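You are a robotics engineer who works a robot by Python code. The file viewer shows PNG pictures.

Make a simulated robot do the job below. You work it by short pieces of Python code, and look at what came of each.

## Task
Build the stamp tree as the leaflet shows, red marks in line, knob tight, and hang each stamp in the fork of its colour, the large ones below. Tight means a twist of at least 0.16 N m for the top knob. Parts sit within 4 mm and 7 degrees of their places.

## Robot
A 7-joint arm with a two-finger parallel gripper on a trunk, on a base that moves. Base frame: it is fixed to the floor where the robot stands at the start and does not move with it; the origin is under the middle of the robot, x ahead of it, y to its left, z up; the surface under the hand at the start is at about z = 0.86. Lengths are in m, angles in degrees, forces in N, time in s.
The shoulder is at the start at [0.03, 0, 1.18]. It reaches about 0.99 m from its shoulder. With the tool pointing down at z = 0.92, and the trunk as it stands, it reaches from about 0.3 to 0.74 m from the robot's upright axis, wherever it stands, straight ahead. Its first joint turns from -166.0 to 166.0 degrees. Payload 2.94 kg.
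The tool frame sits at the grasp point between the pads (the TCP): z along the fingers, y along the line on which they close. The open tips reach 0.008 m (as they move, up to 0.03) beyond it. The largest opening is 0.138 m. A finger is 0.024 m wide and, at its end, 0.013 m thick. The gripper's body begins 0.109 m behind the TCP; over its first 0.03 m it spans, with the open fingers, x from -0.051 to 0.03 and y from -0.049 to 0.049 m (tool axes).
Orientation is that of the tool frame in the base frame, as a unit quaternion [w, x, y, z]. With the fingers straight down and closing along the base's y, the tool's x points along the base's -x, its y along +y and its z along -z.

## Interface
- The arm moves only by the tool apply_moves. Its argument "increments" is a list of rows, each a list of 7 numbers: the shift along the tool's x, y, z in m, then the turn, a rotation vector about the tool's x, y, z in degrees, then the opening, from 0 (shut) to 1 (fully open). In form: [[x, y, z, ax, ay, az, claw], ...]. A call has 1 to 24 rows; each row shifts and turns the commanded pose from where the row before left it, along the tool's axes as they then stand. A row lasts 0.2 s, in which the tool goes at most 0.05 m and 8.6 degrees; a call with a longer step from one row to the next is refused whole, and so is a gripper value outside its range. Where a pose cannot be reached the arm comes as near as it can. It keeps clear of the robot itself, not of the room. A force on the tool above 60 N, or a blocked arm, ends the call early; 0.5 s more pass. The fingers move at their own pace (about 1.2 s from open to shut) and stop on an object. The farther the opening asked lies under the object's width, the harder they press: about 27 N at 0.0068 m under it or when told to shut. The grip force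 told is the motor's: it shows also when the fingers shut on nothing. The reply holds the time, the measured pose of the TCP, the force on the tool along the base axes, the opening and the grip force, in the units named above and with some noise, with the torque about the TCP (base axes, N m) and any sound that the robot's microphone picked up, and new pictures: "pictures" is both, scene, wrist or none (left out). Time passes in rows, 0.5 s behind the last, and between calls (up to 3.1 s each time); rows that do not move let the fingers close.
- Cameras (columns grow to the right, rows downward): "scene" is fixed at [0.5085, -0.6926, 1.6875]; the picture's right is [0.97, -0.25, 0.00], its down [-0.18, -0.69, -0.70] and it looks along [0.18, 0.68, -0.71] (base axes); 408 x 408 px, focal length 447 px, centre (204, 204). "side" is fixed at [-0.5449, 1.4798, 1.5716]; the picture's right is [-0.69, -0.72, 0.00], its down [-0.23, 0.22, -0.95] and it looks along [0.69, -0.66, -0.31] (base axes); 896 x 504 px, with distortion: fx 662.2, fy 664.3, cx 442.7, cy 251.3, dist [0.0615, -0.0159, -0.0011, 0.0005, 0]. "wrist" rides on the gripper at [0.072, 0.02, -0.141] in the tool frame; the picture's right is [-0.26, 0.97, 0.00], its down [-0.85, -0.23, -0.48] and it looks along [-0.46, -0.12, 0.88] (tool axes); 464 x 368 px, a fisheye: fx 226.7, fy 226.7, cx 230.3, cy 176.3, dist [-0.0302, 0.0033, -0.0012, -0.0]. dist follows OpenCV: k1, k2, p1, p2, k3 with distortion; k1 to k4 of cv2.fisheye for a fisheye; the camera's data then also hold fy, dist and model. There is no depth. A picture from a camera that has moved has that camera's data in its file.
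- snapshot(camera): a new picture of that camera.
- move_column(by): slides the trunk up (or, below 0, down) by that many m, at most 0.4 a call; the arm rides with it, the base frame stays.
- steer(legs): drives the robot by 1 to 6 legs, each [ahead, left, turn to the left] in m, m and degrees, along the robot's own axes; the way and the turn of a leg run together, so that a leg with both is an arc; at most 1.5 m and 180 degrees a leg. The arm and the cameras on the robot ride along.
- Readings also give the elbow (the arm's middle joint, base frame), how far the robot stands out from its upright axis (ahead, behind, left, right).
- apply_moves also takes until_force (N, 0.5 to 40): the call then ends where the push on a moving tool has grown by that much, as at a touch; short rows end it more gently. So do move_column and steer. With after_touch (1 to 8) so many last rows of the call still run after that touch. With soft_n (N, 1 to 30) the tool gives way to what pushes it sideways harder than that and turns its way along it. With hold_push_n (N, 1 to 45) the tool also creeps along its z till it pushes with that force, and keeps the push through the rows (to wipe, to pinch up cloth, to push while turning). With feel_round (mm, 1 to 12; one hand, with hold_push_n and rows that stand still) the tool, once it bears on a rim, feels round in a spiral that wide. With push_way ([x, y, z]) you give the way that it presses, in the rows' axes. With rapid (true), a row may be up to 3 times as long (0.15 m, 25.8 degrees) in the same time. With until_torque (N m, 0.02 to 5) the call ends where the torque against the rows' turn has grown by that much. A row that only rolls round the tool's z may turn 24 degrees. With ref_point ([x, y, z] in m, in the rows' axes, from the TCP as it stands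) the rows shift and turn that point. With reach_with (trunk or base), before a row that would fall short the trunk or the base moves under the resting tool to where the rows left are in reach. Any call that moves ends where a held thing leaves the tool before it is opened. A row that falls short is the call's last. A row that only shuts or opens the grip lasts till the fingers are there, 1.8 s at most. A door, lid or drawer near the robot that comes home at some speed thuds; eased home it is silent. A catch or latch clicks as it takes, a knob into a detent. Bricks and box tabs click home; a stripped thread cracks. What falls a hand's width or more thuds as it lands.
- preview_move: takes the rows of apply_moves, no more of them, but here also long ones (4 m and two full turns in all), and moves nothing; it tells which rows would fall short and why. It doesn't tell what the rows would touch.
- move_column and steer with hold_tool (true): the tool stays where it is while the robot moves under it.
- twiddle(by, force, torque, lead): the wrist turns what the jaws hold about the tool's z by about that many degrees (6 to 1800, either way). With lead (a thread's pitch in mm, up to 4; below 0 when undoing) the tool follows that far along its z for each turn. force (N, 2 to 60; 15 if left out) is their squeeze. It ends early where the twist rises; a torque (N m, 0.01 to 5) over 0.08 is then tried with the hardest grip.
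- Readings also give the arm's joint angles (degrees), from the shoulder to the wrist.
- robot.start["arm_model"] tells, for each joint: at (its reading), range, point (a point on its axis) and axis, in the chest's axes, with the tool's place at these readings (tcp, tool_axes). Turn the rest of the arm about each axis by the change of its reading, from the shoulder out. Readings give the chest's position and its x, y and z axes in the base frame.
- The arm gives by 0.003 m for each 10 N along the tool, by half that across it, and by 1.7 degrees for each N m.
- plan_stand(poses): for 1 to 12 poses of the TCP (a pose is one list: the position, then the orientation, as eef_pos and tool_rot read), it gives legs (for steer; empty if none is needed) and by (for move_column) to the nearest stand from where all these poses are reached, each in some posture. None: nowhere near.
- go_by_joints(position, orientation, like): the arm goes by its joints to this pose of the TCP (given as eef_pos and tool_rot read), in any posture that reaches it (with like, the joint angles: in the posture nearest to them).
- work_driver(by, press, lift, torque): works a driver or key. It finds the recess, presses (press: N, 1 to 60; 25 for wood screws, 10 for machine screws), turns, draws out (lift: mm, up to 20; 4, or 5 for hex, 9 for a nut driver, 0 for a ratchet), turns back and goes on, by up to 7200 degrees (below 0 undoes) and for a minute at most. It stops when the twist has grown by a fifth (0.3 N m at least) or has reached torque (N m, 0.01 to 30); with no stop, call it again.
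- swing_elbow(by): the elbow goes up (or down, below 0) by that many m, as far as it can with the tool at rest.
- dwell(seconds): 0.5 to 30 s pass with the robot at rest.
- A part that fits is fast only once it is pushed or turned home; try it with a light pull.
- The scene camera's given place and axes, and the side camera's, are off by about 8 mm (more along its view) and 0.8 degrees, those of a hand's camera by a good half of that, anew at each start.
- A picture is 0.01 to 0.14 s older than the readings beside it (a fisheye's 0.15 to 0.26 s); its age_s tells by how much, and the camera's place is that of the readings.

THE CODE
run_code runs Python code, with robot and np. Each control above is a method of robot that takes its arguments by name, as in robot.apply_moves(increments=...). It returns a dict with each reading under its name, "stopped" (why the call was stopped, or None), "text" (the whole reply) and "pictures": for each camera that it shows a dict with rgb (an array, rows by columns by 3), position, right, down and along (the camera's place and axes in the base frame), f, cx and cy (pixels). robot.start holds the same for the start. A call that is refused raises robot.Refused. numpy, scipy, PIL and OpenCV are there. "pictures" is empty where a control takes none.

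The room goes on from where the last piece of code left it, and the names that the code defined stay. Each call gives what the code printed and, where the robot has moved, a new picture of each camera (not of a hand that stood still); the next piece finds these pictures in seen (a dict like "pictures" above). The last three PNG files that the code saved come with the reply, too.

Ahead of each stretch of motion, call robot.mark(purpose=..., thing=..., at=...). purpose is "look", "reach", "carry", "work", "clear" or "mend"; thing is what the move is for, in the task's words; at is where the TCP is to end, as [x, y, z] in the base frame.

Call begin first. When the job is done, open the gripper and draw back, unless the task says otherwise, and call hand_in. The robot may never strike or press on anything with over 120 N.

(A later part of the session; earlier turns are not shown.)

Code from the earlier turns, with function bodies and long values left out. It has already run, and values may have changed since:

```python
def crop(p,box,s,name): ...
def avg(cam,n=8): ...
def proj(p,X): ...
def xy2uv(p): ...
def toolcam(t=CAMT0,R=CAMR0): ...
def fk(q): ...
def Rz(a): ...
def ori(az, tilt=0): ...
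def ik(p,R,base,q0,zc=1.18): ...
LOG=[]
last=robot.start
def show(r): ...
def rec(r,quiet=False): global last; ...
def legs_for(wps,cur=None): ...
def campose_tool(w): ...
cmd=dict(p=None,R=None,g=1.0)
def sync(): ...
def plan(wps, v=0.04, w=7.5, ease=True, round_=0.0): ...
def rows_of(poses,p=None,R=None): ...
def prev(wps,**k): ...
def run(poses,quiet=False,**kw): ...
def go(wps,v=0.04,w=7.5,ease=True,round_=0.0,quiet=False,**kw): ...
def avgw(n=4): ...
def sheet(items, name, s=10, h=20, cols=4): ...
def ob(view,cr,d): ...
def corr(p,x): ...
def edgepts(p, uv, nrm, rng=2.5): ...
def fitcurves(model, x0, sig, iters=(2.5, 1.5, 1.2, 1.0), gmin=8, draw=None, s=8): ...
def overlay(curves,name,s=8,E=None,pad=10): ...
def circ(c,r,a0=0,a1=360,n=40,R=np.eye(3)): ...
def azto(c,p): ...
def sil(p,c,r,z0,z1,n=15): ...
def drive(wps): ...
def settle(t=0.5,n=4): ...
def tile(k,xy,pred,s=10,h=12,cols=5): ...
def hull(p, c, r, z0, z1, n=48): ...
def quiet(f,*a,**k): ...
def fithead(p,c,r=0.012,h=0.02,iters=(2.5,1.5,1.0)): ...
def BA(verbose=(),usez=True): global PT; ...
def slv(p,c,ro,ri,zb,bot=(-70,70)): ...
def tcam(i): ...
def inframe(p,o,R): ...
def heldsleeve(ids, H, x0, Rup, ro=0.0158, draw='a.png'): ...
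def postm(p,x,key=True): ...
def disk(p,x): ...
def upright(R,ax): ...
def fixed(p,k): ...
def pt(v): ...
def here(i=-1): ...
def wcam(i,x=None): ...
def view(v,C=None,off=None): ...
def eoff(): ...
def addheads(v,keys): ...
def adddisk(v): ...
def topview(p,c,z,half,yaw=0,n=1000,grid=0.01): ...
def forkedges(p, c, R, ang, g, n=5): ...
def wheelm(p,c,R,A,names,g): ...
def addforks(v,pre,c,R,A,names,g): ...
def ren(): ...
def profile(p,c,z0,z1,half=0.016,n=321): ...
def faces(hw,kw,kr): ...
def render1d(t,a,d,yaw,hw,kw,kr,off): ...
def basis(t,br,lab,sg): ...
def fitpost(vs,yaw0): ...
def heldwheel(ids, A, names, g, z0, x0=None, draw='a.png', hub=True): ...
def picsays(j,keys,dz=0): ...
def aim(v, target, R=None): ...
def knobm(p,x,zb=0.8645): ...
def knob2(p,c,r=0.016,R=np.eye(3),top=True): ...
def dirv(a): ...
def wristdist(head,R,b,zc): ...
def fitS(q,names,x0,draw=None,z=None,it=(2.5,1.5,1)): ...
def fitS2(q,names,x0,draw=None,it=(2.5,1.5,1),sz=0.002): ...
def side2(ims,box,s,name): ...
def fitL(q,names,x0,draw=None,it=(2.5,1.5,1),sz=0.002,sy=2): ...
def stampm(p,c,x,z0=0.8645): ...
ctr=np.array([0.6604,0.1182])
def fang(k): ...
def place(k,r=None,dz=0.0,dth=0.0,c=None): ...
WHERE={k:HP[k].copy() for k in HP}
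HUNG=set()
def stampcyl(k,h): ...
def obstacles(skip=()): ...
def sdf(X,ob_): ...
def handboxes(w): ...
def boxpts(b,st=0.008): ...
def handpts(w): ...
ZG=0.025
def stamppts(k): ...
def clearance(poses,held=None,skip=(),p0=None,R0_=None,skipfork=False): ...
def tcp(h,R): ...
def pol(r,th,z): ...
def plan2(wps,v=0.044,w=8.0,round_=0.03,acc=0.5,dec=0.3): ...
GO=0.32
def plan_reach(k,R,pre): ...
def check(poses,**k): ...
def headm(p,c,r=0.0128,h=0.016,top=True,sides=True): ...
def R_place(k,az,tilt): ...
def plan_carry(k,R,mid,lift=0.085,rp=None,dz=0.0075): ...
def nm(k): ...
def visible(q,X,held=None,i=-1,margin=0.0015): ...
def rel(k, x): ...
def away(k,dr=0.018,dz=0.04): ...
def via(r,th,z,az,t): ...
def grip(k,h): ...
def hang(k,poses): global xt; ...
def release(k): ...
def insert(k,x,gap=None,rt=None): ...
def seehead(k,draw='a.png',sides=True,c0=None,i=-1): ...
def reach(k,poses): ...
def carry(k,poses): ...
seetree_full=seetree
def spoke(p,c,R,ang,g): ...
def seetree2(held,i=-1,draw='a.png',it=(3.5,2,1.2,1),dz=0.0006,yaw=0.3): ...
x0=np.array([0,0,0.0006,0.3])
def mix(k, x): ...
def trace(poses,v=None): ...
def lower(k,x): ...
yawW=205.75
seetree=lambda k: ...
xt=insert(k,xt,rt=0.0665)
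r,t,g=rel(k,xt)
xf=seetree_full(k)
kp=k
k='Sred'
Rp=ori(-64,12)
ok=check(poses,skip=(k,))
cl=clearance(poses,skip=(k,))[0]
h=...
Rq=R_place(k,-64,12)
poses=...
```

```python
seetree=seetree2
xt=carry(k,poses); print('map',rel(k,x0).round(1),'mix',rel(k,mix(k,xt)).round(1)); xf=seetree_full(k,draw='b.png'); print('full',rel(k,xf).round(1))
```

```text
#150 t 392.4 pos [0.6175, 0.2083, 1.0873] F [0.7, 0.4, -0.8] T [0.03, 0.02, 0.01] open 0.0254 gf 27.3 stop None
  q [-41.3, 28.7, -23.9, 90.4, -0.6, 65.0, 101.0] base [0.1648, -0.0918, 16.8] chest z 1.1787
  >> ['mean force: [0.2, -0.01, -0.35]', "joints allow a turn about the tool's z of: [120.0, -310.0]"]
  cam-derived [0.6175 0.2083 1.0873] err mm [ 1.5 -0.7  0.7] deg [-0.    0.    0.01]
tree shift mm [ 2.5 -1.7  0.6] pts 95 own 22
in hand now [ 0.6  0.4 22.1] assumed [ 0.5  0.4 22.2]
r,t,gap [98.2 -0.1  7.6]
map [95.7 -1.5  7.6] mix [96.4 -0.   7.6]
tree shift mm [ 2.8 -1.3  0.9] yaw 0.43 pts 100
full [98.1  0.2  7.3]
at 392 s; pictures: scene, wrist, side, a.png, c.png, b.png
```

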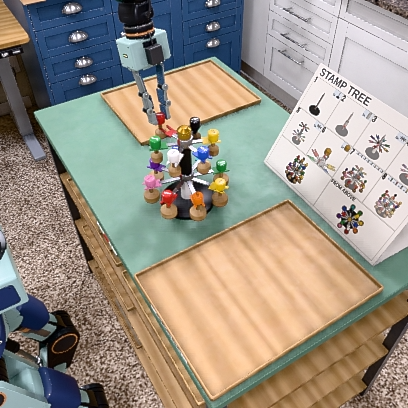

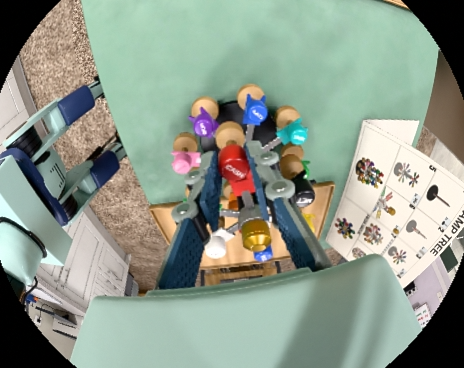

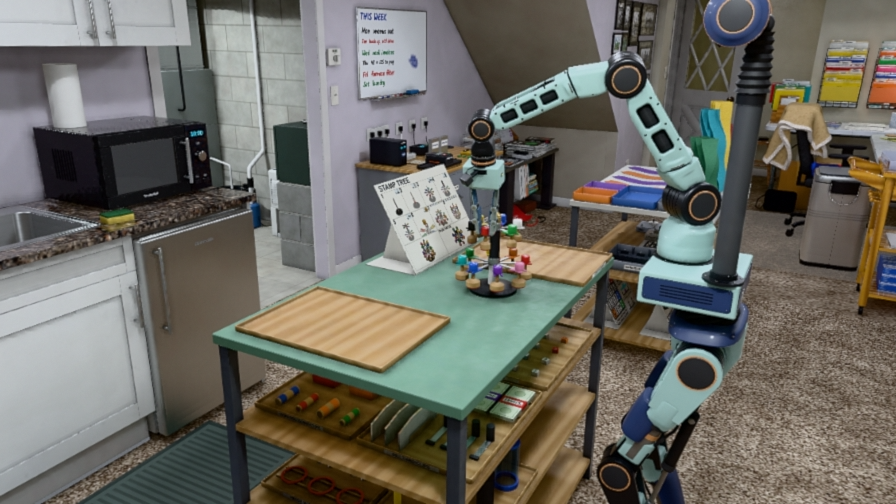

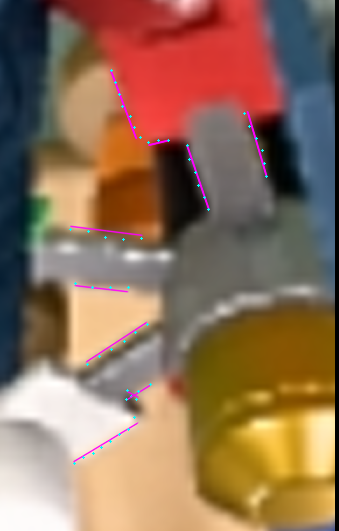

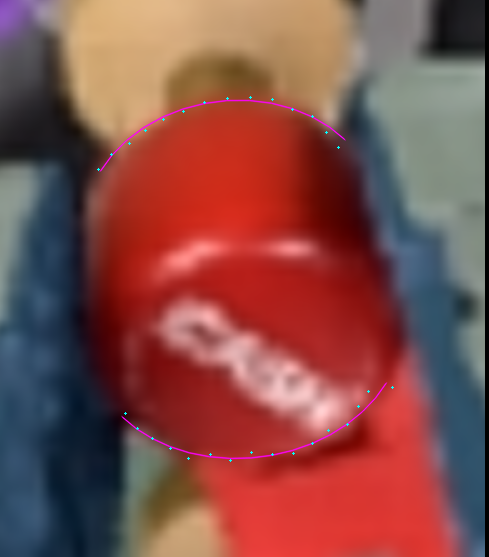

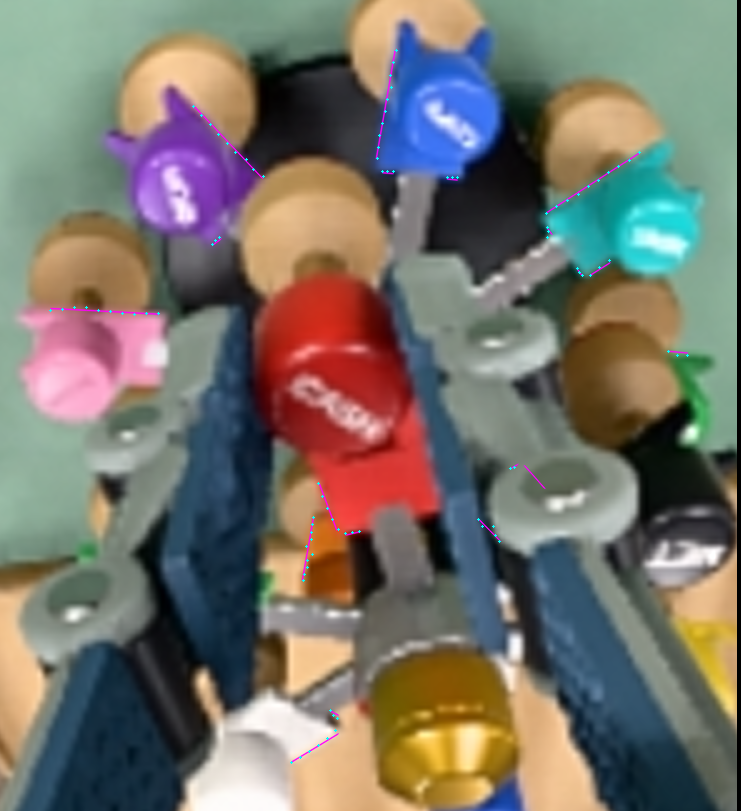

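```python
xm=mix(k,xt); xm[:2]*=0.85; print(rel(k,xm))
seetree=lambda k: seetree_full(k)
xt=insert(k,xm,rt=0.0668); xm=mix(k,xt); xm[2]=0.001; r,t,g=rel(k,xm); print('mix',r,t,g,'map',rel(k,x0).round(1))
side2([LOG[122]['w'],LOG[-1]['w']],(195,120,275,200),7,'b.png')
assert not last['stopped'] and abs(r-66)<4 and abs(t)<2.2
res=lower(k,xm); avgw(4); side2([LOG[122]['w'],LOG[-1]['w']],(195,120,275,200),7,'b.png')
```

```text
[96.323  -0.2666  7.6088]
#151 t 394.2 pos [0.629, 0.1814, 1.0868] F [-0.1, -0.4, 0.4] T [0.02, 0.01, -0.01] open 0.0254 gf 27.2 stop None
  q [-38.8, 27.7, -24.5, 92.1, -0.8, 63.8, 97.9] base [0.1648, -0.0918, 16.8] chest z 1.1787
  >> ["joints allow a turn about the tool's z of: [120.0, -310.0]"]
  cam-derived [0.629  0.1814 1.0868] err mm [ 0.3 -1.   0.2] deg [-0.    0.    0.01]
tree shift mm [ 1.2 -0.4  2. ] yaw 0.38 pts 85
r,t,gap [67.3  0.8  5.7]
mix 66.71039384333858 0.8024298466131756 6.708750771680538 map [66.4 -0.1  7.1]
#152 t 395.8 pos [0.6292, 0.1815, 1.0811] F [-0.4, 0.9, 0.1] T [-0.03, -0.02, 0.02] open 0.0254 gf 26.8 stop stopped in row 6: the force on the tool changed by as much as was asked; the commanded pose now lies on the row's line, as far along as the tool got
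  q [-38.8, 28.2, -24.4, 92.5, -0.7, 62.9, 98.0] base [0.1649, -0.0918, 16.8] chest z 1.1787
  >> ["joints allow a turn about the tool's z of: [120.0, -310.0]", "stopped in row 6: the force on the tool changed by as much as was asked; the commanded pose now lies on the row's line, as far along as the tool got"]
  cam-derived [0.6292 0.1815 1.0811] err mm [-0.  -1.2  6.7] deg [0.   0.   0.01]
r,t,gap [66.7  0.6  1. ]
at 396 s; pictures: scene, wrist, side, a.png, b.png
```

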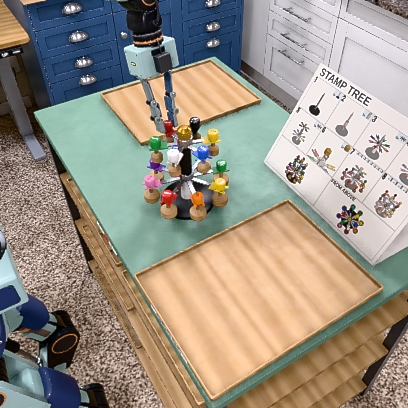

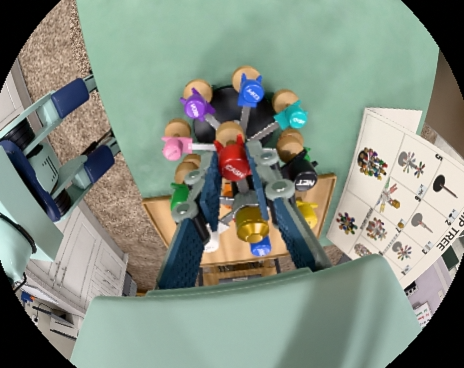

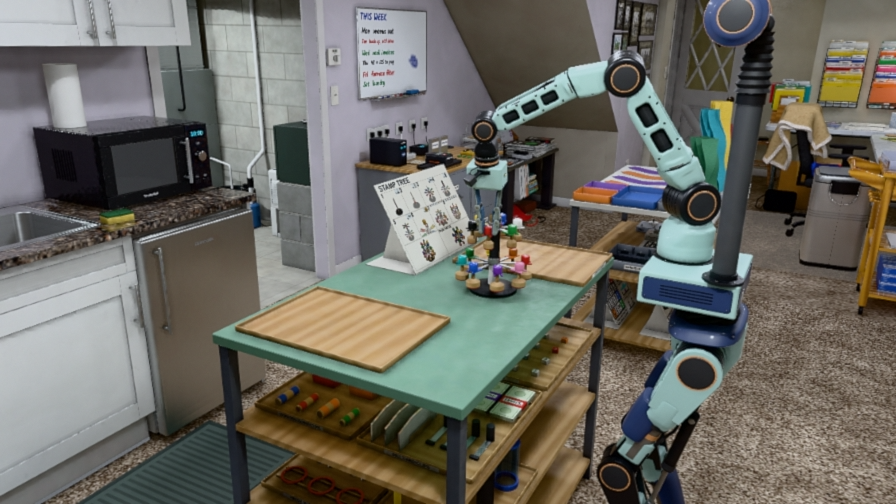

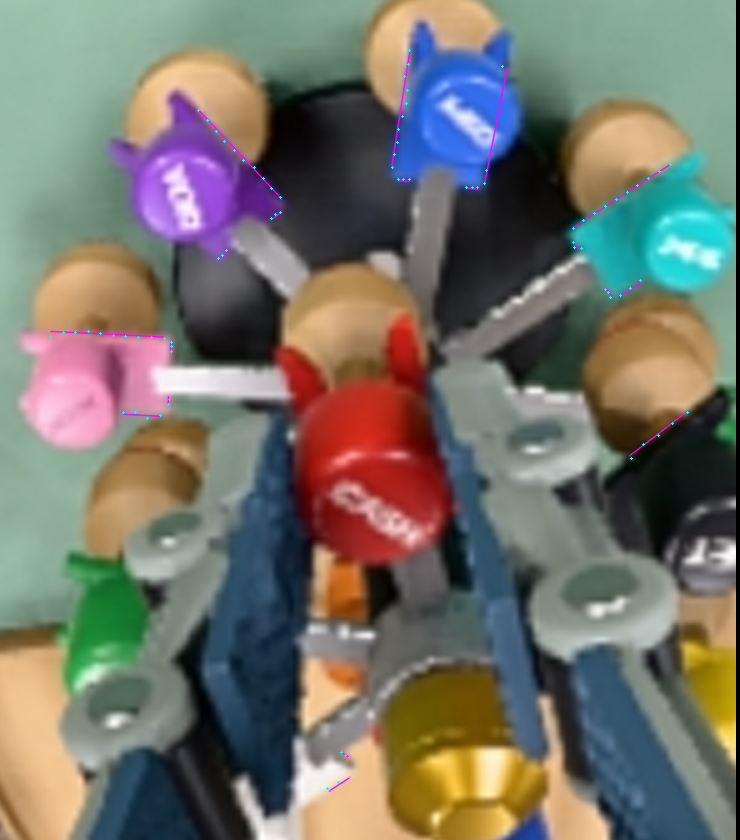

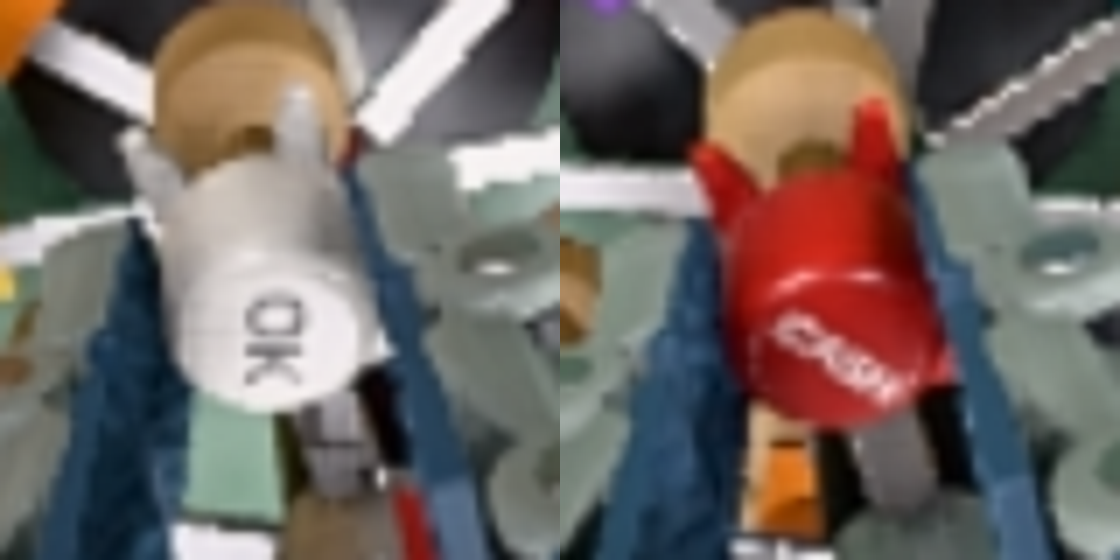

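```python
release(k); ired=len(LOG)-1
end=np.array([0.625,0.14,1.255])
poses=plan2([(cmd['p']+dirv(fang(k))*0.008+[0,0,0.06],None,GO),(end,None,1.0)],round_=0.025)
ok=check(poses); cl=clearance(poses)[0]
if ok and cl[0][1][0]>0.0065 and last['opening']>0.04:
    robot.mark(purpose='clear',thing='stamp tree',at=[float(x) for x in end])
    run(poses+[poses[-1]]*3); avgw(8); crop(LOG[-1]['w'],(140,100,340,290),5,'a.png')
```

```text
F [-0.4, 0.0, 0.4] open 0.0443
([('Sred', (0.0095, 0)), ('forkSred', (0.014, 0)), ('Sgreen', (0.0168, 0)), ('Sblack', (0.0176, 0))], 'wrist 0.547..0.595', 7)
every row is in reach
#154 t 398.7 pos [0.6257, 0.141, 1.2528] F [0.0, 0.4, 0.1] T [-0.01, 0.0, -0.02] open 0.1376 gf 0.0 stop None
  q [-37.0, 17.8, -26.4, 78.3, -4.3, 86.0, 92.6] base [0.1648, -0.0918, 16.8] chest z 1.1787
  >> ['mean force: [0.01, -0.38, 0.33]', "joints allow a turn about the tool's z of: [120.0, -270.0]"]
  cam-derived [0.6257 0.141  1.2528] err mm [ 0.7  1.  -2.2] deg [-0.14  0.25  0.29]
at 399 s; pictures: scene, wrist, side, b.png, a.png
```

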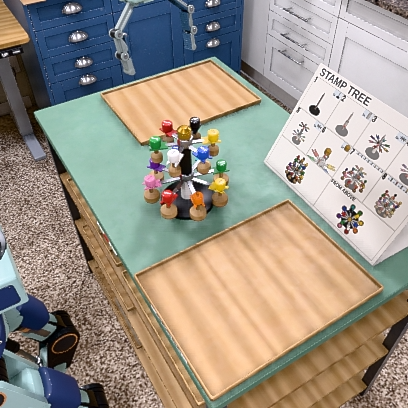

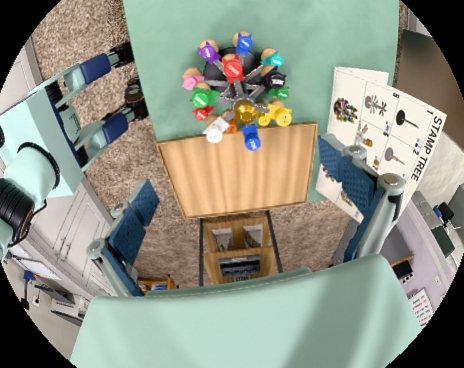

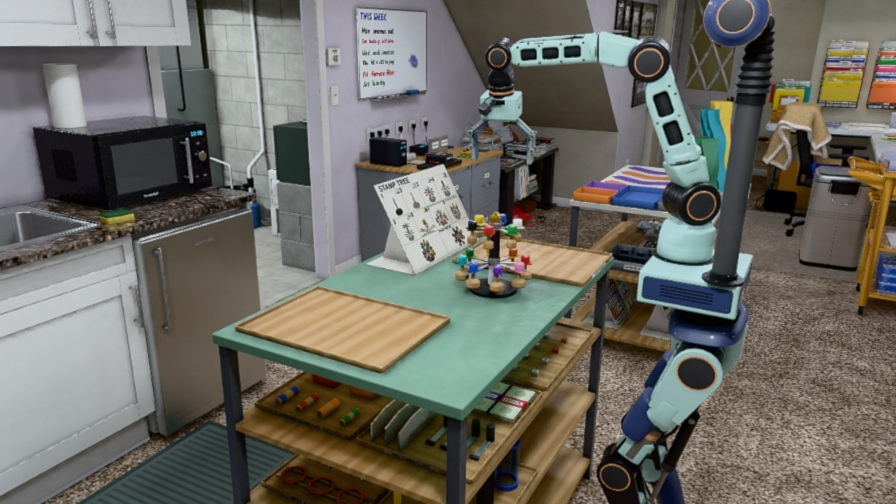

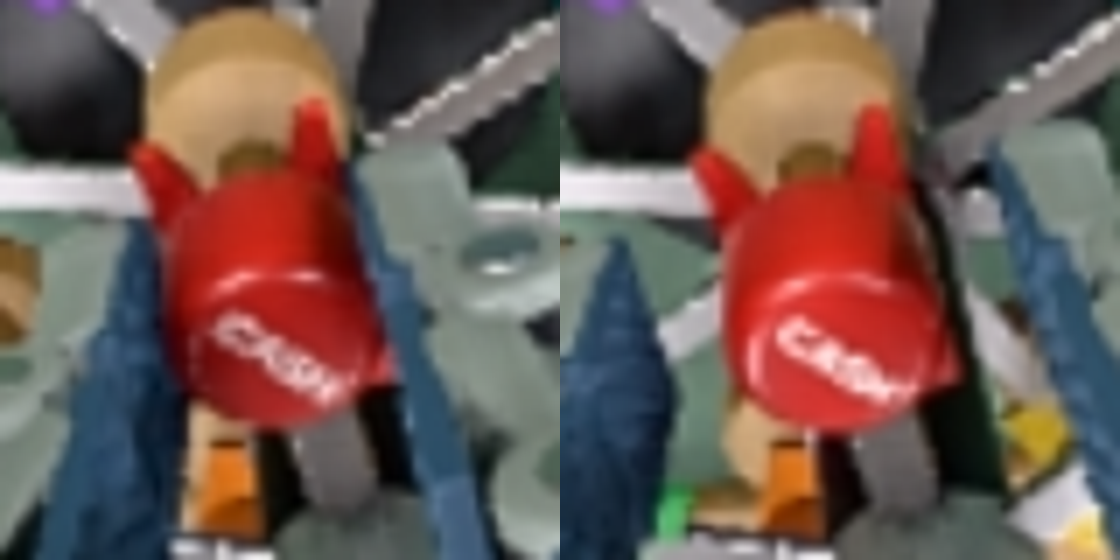

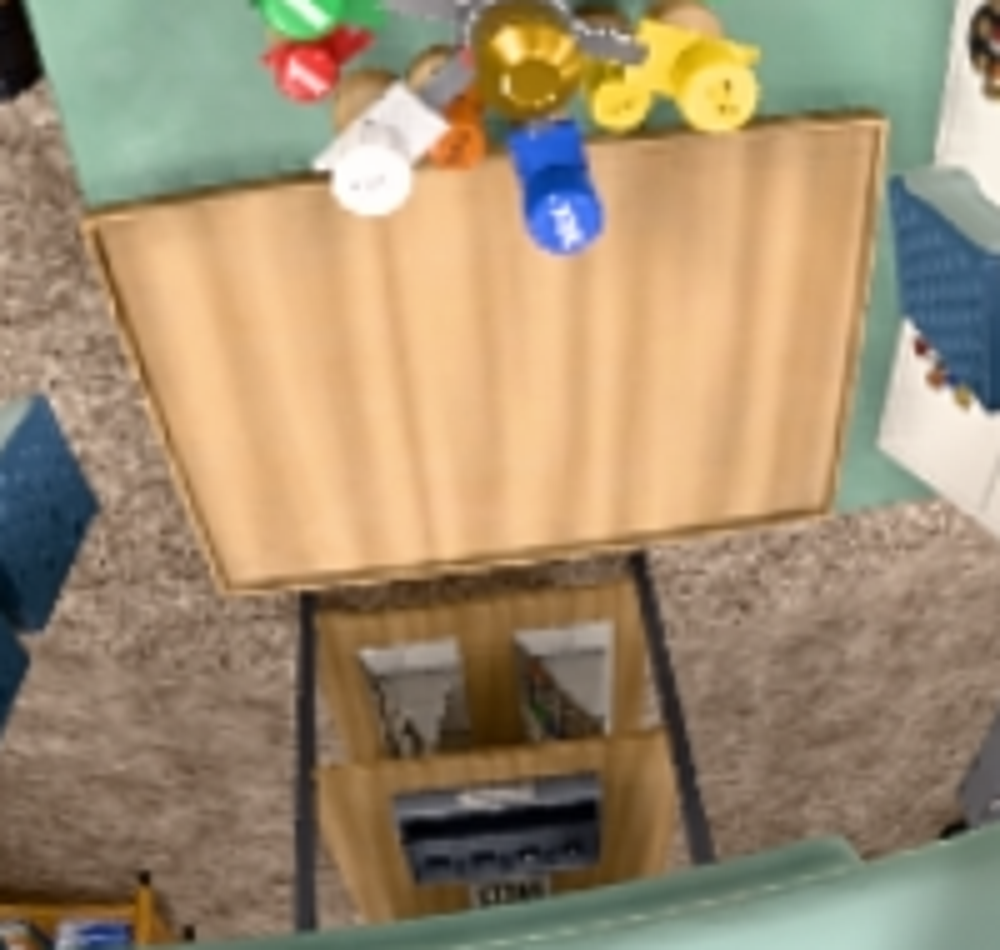

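```python
from PIL import Image, ImageDraw
xf=seetree_full(None,draw='d.png'); print(xf)
def ring(c,r,n=40): a=np.linspace(0,2*np.pi,n); return np.c_[c[0]+r*np.cos(a),c[1]+r*np.sin(a),np.full(n,c[2])]
def draw(q,rgb,box,s,name,x=None):
    im=Image.fromarray(np.clip(rgb,0,255).astype(np.uint8)).crop(box).resize(((box[2]-box[0])*s,(box[3]-box[1])*s),Image.BICUBIC); raw=im.copy(); d=ImageDraw.Draw(im)
    for n_ in sorted(HUNG):
        h_=place(n_) if x is None else place(n_,dth=x[3])+x[:3]
        L=0.0585 if n_[0]=='L' else 0.0525; rf=0.019 if n_[0]=='L' else 0.013
        for X,col in ((ring(h_+[0,0,0.009],0.0122),(255,0,255)),(ring(h_-[0,0,L-0.001],rf),(0,255,255))):
            u=(proj(q,X)-box[:2]+0.5)*s; d.line([tuple(v) for v in u],fill=col)
    o=Image.new('RGB',(im.width*2,im.height)); o.paste(raw,(0,0)); o.paste(im,(im.width,0)); o.save(name)
q=view(len(LOG)-1); draw(q,q['rgb'],(172,22,302,158),6,'a.png',xf)
S1=avg('scene',10); D1=avg('side',10)
qs=view('S'); qd=view('D')
draw(qs,S1['rgb'],(135,108,238,228),7,'b.png'); draw(qd,D1['rgb'],(446,204,542,304),8,'c.png'); print(len(HUNG))
```

```text
tree shift mm [0.6 0.5 1.2] yaw 0.46 pts 180
[0.0006 0.0005 0.0012 0.4571]
14
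at 399 s; pictures: a.png, b.png, c.png
```

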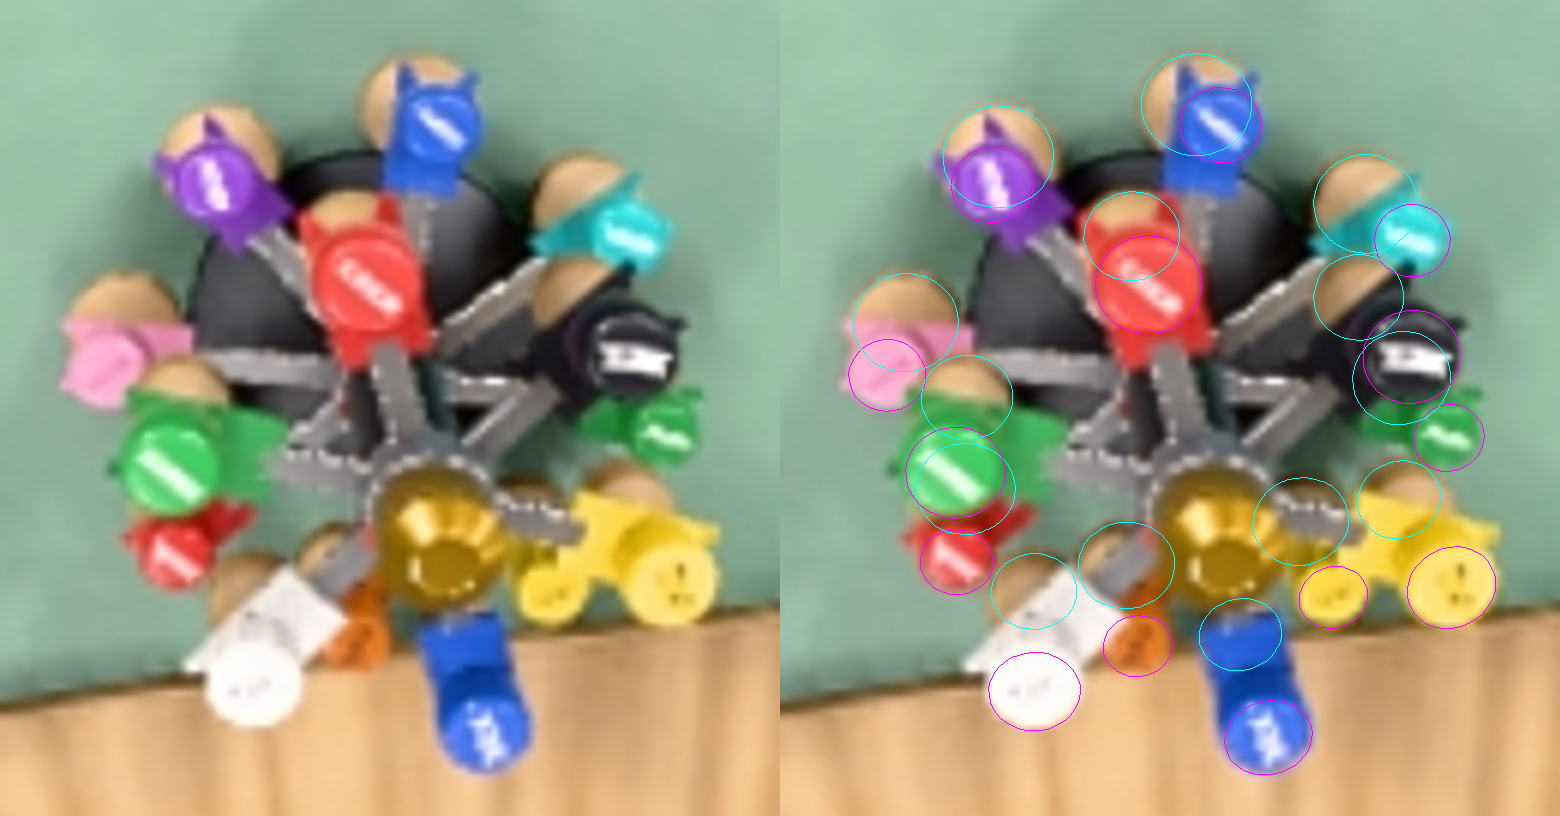

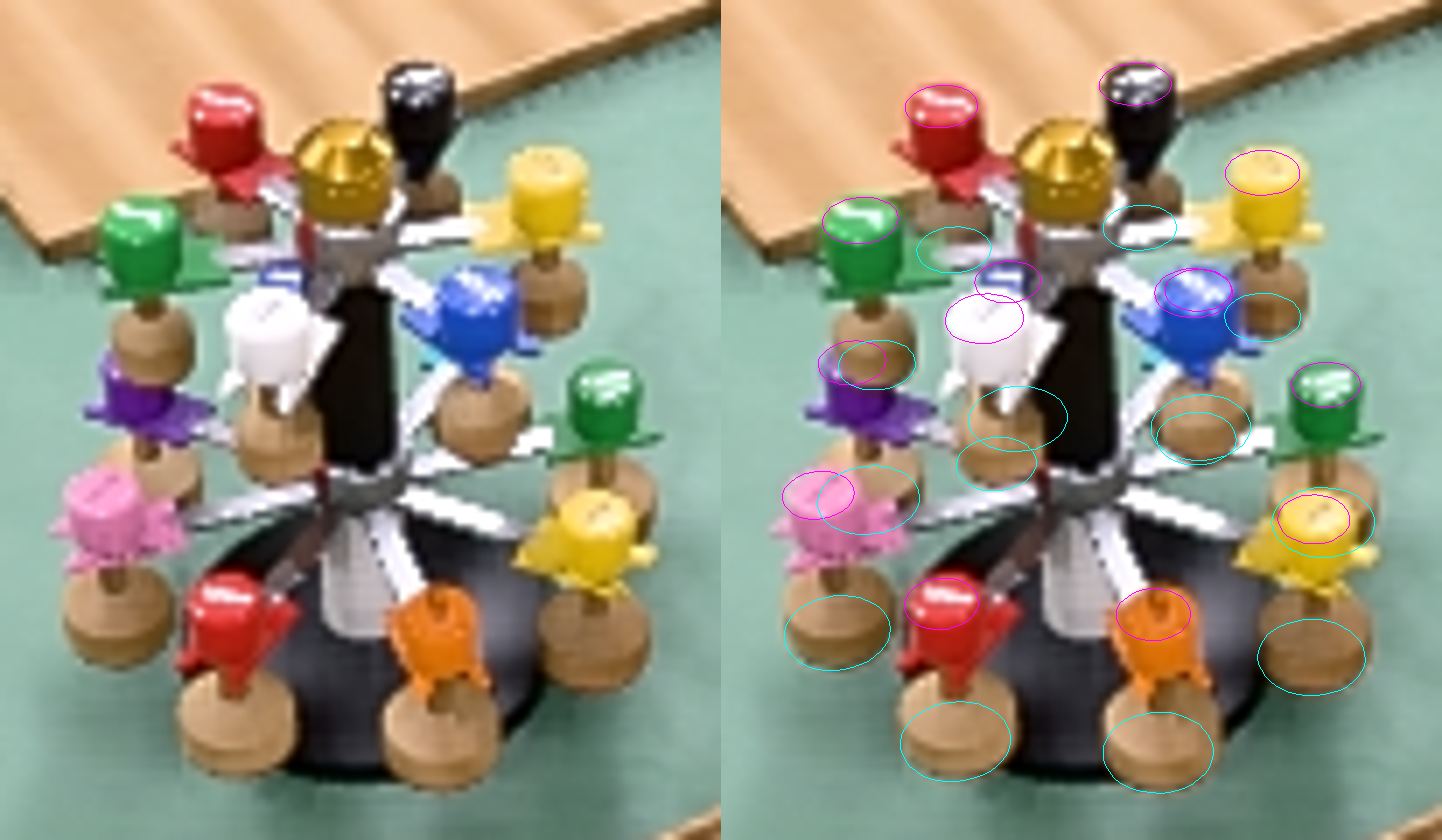

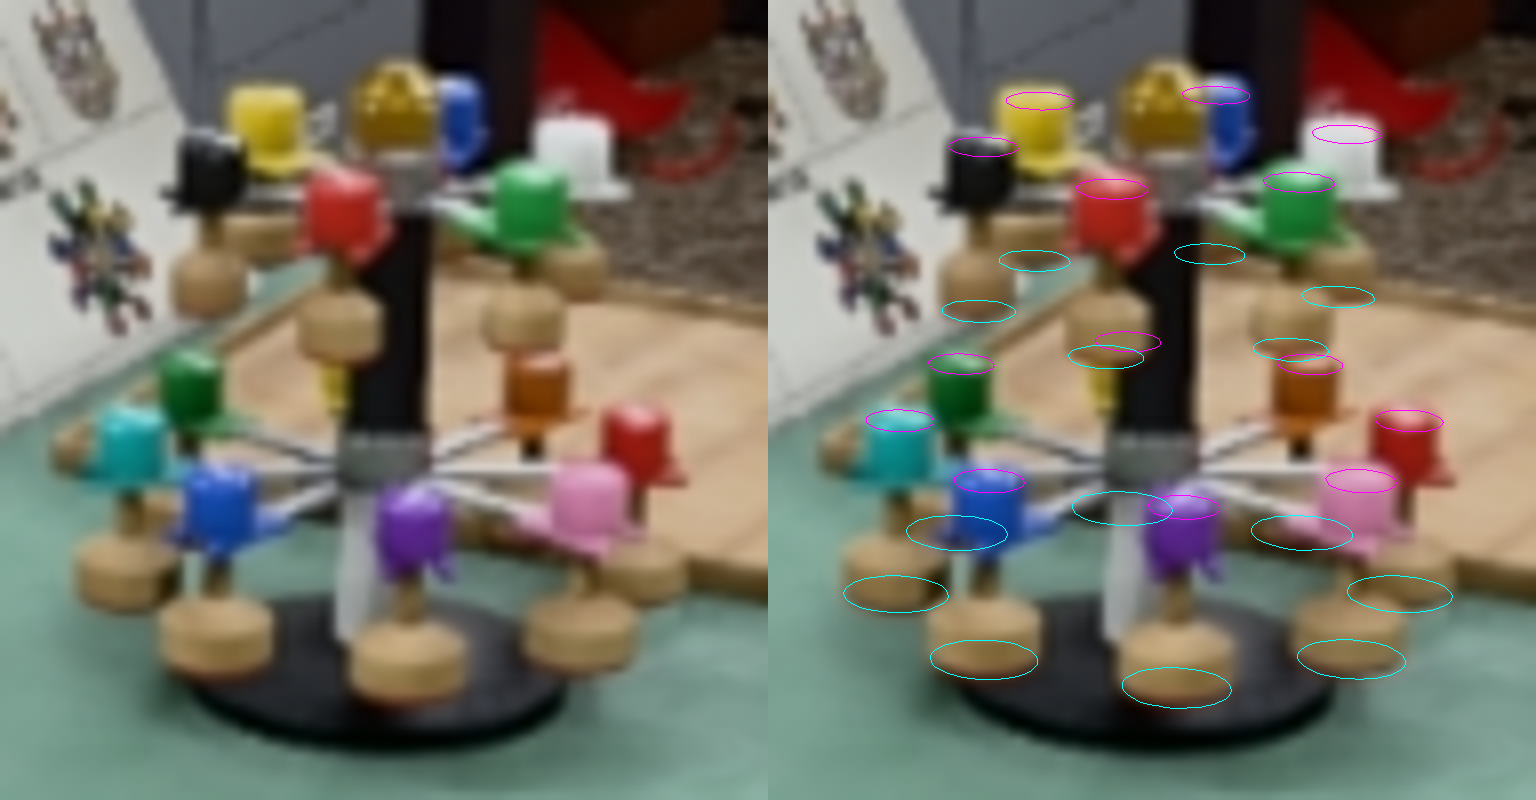

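```python
import io,contextlib
H_=set(HUNG); W_=dict(WHERE)
for i in range(60,len(LOG)):
    r=LOG[i]['r']; p=np.array(r['eef_pos'])
    if 'w' in LOG[i] and LOG[i]['w'] is not None and np.hypot(*(p[:2]-ctr))<0.14:
        try:
            with contextlib.redirect_stdout(io.StringIO()) as f: x=seetree_full(None,i=i,draw=None)
            print(i,p.round(3),'F',r['ft_force'],'yaw %.2f'%(yawW+x[3]),(x[:3]*1e3).round(1),f.getvalue().split()[-1])
        except Exception as e: print(i,'err',e)
```

```text
60 [0.66  0.119 1.119] F [0.1, 0.3, -1.0] yaw 204.33 [0.6 0.4 1.4] 137
61 [0.66  0.119 1.12 ] F [-0.3, -0.1, -1.4] yaw 204.29 [0.  0.  1.7] 137
62 [0.66  0.118 1.105] F [0.1, 0.7, 0.5] yaw 204.30 [-0.2 -0.6  0.9] 128
63 [0.661 0.118 1.103] F [-0.7, -3.8, 1.3] yaw 200.60 [ 0.5 -0.6 -0.7] 125
64 [0.66  0.118 1.098] F [-0.2, 0.3, 0.2] yaw 204.62 [-0.3 -0.5 -0.9] 109
65 [0.66  0.118 1.099] F [-1.1, 0.3, 0.1] yaw 204.38 [-0.4  0.4  0.6] 145
68 [0.749 0.214 0.984] F [-0.5, -0.2, 0.6] yaw 205.03 [-1.3  1.3  2.4] 81
69 [0.726 0.19  0.985] F [-0.3, 0.5, -0.6] yaw 204.72 [-2.2 -0.9  2.3] 118
70 [0.726 0.189 0.978] F [0.4, -0.3, 0.3] yaw 205.07 [-0.9  0.   2.6] 114
71 [0.726 0.189 0.978] F [0.4, 1.1, -0.1] yaw 205.07 [-0.9 -0.   2.4] 114
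74 [0.788 0.123 0.983] F [0.5, 0.6, -1.1] yaw 205.00 [-1.3  1.1  2.2] 91
75 [0.76  0.122 0.984] F [0.3, 0.3, -1.0] yaw 205.09 [-3.6  1.2  2.5] 115
76 [0.76  0.122 0.984] F [0.1, -0.7, -1.3] yaw 205.02 [0.6 0.9 2.4] 115
77 [0.757 0.123 0.978] F [1.4, -0.3, -1.2] yaw 205.21 [-1.3  1.4  0.8] 105
78 [0.757 0.123 0.978] F [0.5, 0.0, -0.3] yaw 205.26 [-1.   1.4  0.8] 107
81 [0.754 0.029 0.986] F [0.0, -0.9, 0.2] yaw 205.11 [0.5 1.  2.5] 87
82 [0.732 0.052 0.987] F [0.7, 0.2, -1.6] yaw 205.19 [-0.4  1.9  2.8] 127
83 [0.732 0.053 0.978] F [0.6, -0.6, 0.9] yaw 205.36 [-0.3  0.7  1.7] 107
84 [0.732 0.053 0.978] F [1.0, -0.4, -0.2] yaw 205.30 [-0.3  0.9  1.5] 109
87 [ 0.665 -0.012  0.986] F [0.6, 0.0, -0.8] yaw 205.30 [-0.3 -0.9  2.2] 93
88 [0.665 0.02  0.986] F [-0.3, 0.0, -0.7] yaw 205.21 [1.1 1.1 2. ] 121
89 [0.666 0.022 0.977] F [1.1, 0.2, 0.0] yaw 205.56 [0.9 1.  2.2] 120
90 [0.666 0.022 0.977] F [0.2, -0.2, 0.9] yaw 205.44 [1.3 0.6 2.5] 120
93 [0.654 0.246 0.984] F [-0.7, 0.2, -0.1] yaw 205.77 [ 0.1  0.  -0. ] 3
94 [0.655 0.213 0.986] F [-0.7, 3.0, -0.5] yaw 206.53 [2.1 0.7 3.5] 25
95 [0.655 0.212 0.982] F [-0.2, 3.0, 0.1] yaw 205.70 [-0.2 -1.3  0.1] 20
96 [0.655 0.213 0.977] F [0.0, 1.1, 0.9] yaw 205.97 [-0.5  0.3 -0. ] 17
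97 [0.655 0.212 0.978] F [-0.1, 0.3, 0.6] yaw 205.88 [-0.7 -0.3  0. ] 11
100 [0.565 0.206 0.983] F [-0.4, 0.5, 0.3] yaw 206.95 [-6.5  5.  -2.1] 28
101 [0.59  0.181 0.984] F [-1.0, 0.4, -0.5] yaw 205.98 [ 1.5 -1.7  0. ] 34
102 [0.587 0.182 0.977] F [0.8, -0.1, 1.3] yaw 206.12 [-5.9  5.   6.9] 29
103 [0.587 0.182 0.978] F [-1.4, 0.6, 2.1] yaw 206.06 [-7.2  6.7  9.3] 29
104 [0.589 0.18  0.977] F [-0.1, -0.5, 0.0] yaw 206.10 [-3.8  1.9  5.7] 22
107 [0.534 0.114 0.983] F [0.0, 0.1, -1.0] yaw 206.34 [ 9.   1.2 -5.9] 45
108 [0.564 0.114 0.983] F [0.2, 0.8, -1.1] yaw 205.86 [0.1 1.1 0.4] 34
109 [0.565 0.114 0.98 ] F [-0.4, 0.1, -0.2] yaw 205.81 [-0.1  0.6  1.4] 35
110 [0.567 0.113 0.979] F [0.2, -0.1, 1.0] yaw 206.25 [ 5.8  1.  -5.2] 33
113 [0.57  0.027 0.985] F [1.0, 1.0, -0.5] yaw 206.67 [-1.8  1.6  0. ] 24
114 [0.596 0.046 0.982] F [-2.3, -1.7, -0.3] yaw 205.75 [1.4 0.1 0.1] 17
115 [0.596 0.047 0.977] F [-1.2, -2.0, 1.3] yaw 203.83 [ 0.5 -1.  -0. ] 14
116 [0.596 0.047 0.976] F [0.0, -0.3, 0.7] yaw 206.17 [-0.2  1.4  0.1] 16
119 [0.603 0.036 1.088] F [0.6, 0.2, -0.5] yaw 206.39 [0.1 0.2 1.7] 100
120 [0.619 0.06  1.09 ] F [0.0, -0.8, -0.1] yaw 206.07 [-1.6 -0.   1.2] 82
121 [0.62  0.06  1.089] F [-1.0, -1.5, 0.3] yaw 206.18 [-0.9  0.3  1.7] 82
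122 [0.621 0.06  1.085] F [-1.6, -3.3, -0.1] yaw 206.25 [-0.4  0.2  3.1] 79
123 [0.621 0.062 1.084] F [0.5, 0.4, 0.4] yaw 206.20 [-0.1  0.7  1.3] 95
126 [0.715 0.195 1.088] F [-0.1, -0.1, -0.5] yaw 206.11 [-0.9  0.4  2.9] 135
127 [0.696 0.168 1.085] F [-0.7, 0.1, 0.1] yaw 205.88 [-0.3 -0.9  0. ] 155
128 [0.696 0.169 1.082] F [0.1, 0.3, 1.1] yaw 205.95 [0.3 0.8 1.4] 150
129 [0.695 0.169 1.082] F [-0.3, 0.3, 0.0] yaw 205.94 [0.4 0.9 1.4] 153
132 [0.753 0.11  1.094] F [0.0, -0.3, -0.1] yaw 206.02 [0.9 0.6 1.2] 146
133 [0.722 0.113 1.091] F [0.4, 0.3, -0.8] yaw 205.97 [-0.9 -0.1  1.9] 168
134 [0.722 0.114 1.083] F [0.6, -0.9, 0.1] yaw 206.05 [0.2 0.9 1.2] 170
135 [0.722 0.114 1.083] F [0.4, -0.2, -0.4] yaw 206.03 [0.2 1.  1.5] 172
138 [0.561 0.124 1.091] F [-0.4, 0.1, -1.2] yaw 206.28 [0.2 0.7 4.2] 103
139 [0.592 0.123 1.091] F [1.0, 0.9, 0.6] yaw 205.88 [ 2.3 -0.4  1.9] 87
140 [0.589 0.123 1.083] F [0.1, 0.5, 0.0] yaw 205.99 [-0.3  0.1  2.1] 91
141 [0.589 0.123 1.083] F [0.4, 0.8, -0.6] yaw 205.97 [ 0.  -0.1  1.9] 100
144 [0.699 0.034 1.086] F [-0.3, 0.7, -1.2] yaw 206.09 [0.5 1.6 3.2] 127
145 [0.687 0.063 1.086] F [-0.5, -0.9, 0.5] yaw 205.93 [-0.3  1.5  1.1] 178
146 [0.688 0.062 1.081] F [0.1, 0.2, 0.3] yaw 206.02 [ 1.  -0.8  1.3] 171
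147 [0.688 0.062 1.081] F [0.6, -0.6, -0.4] yaw 205.90 [ 1.1 -0.6  1.3] 176
150 [0.618 0.208 1.087] F [0.7, 0.4, -0.8] yaw 206.21 [ 2.9 -1.5  0.8] 96
151 [0.629 0.181 1.087] F [-0.1, -0.4, 0.4] yaw 206.14 [ 1.3 -0.3  2. ] 92
152 [0.629 0.182 1.081] F [-0.4, 0.9, 0.1] yaw 206.14 [0.2 0.6 3.4] 91
153 [0.629 0.182 1.081] F [-0.4, 0.0, 0.4] yaw 205.98 [ 0.4 -0.   2.4] 99
154 [0.626 0.141 1.253] F [0.0, 0.4, 0.1] yaw 206.21 [0.6 0.5 1.2] 180
at 399 s; pictures: none, as the robot has not moved
```

```python
for i in range(62,68):
    t=LOG[i]['r']['text']
    for l in t.split('\n'):
        if any(w in l.lower() for w in ('twist','rolled','stroke','crack','click','thud')): print(i,l[:400])
print([ (i,l[:160]) for i in range(len(LOG)) for l in LOG[i]['r']['text'].split('\n') if any(w in l.lower() for w in ('thud','crack','sound','heard'))])
print('max force',max(np.linalg.norm(e['r']['ft_force']) for e in LOG))
a=np.clip(robot.start['pictures']['scene']['rgb'],0,255).astype(np.uint8); b=np.clip(S1['rgb'],0,255).astype(np.uint8)
Image.fromarray(np.hstack([a,b])).resize((1632,816),Image.BICUBIC).save('a.png')
```

```text
64 fingers rolled: 1080.0
64 strokes: 7
65 fingers rolled: 21.0
65 strokes: 2
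65 stopped: the twist at the wrist rose to the torque asked for
[]
max force 4.730750469005948
at 399 s; pictures: a.png
```

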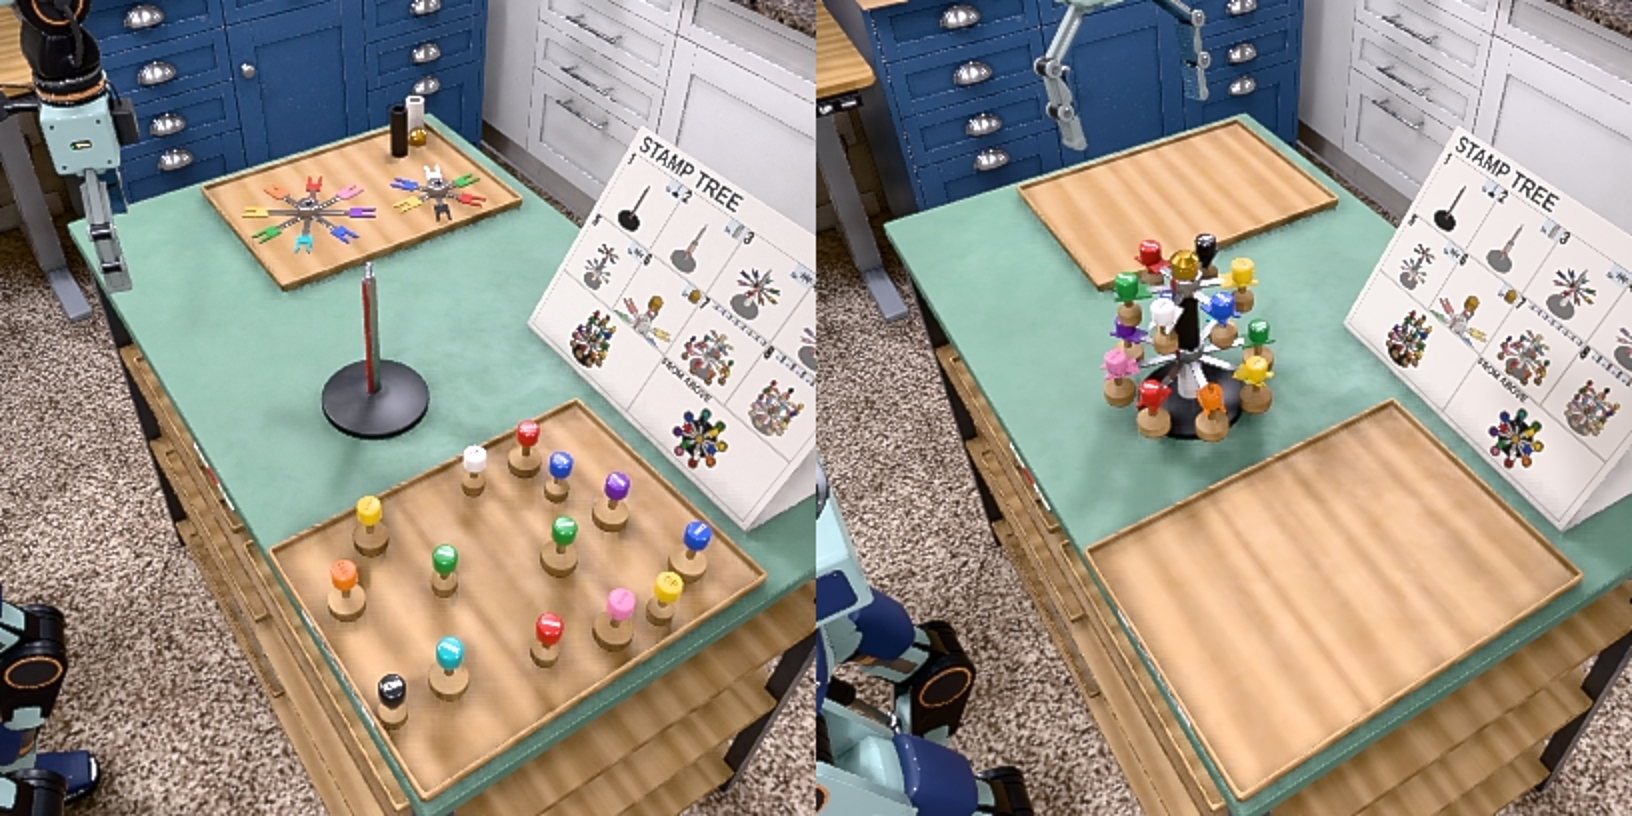

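Request:
hand_in()

```text
Handed in.
```

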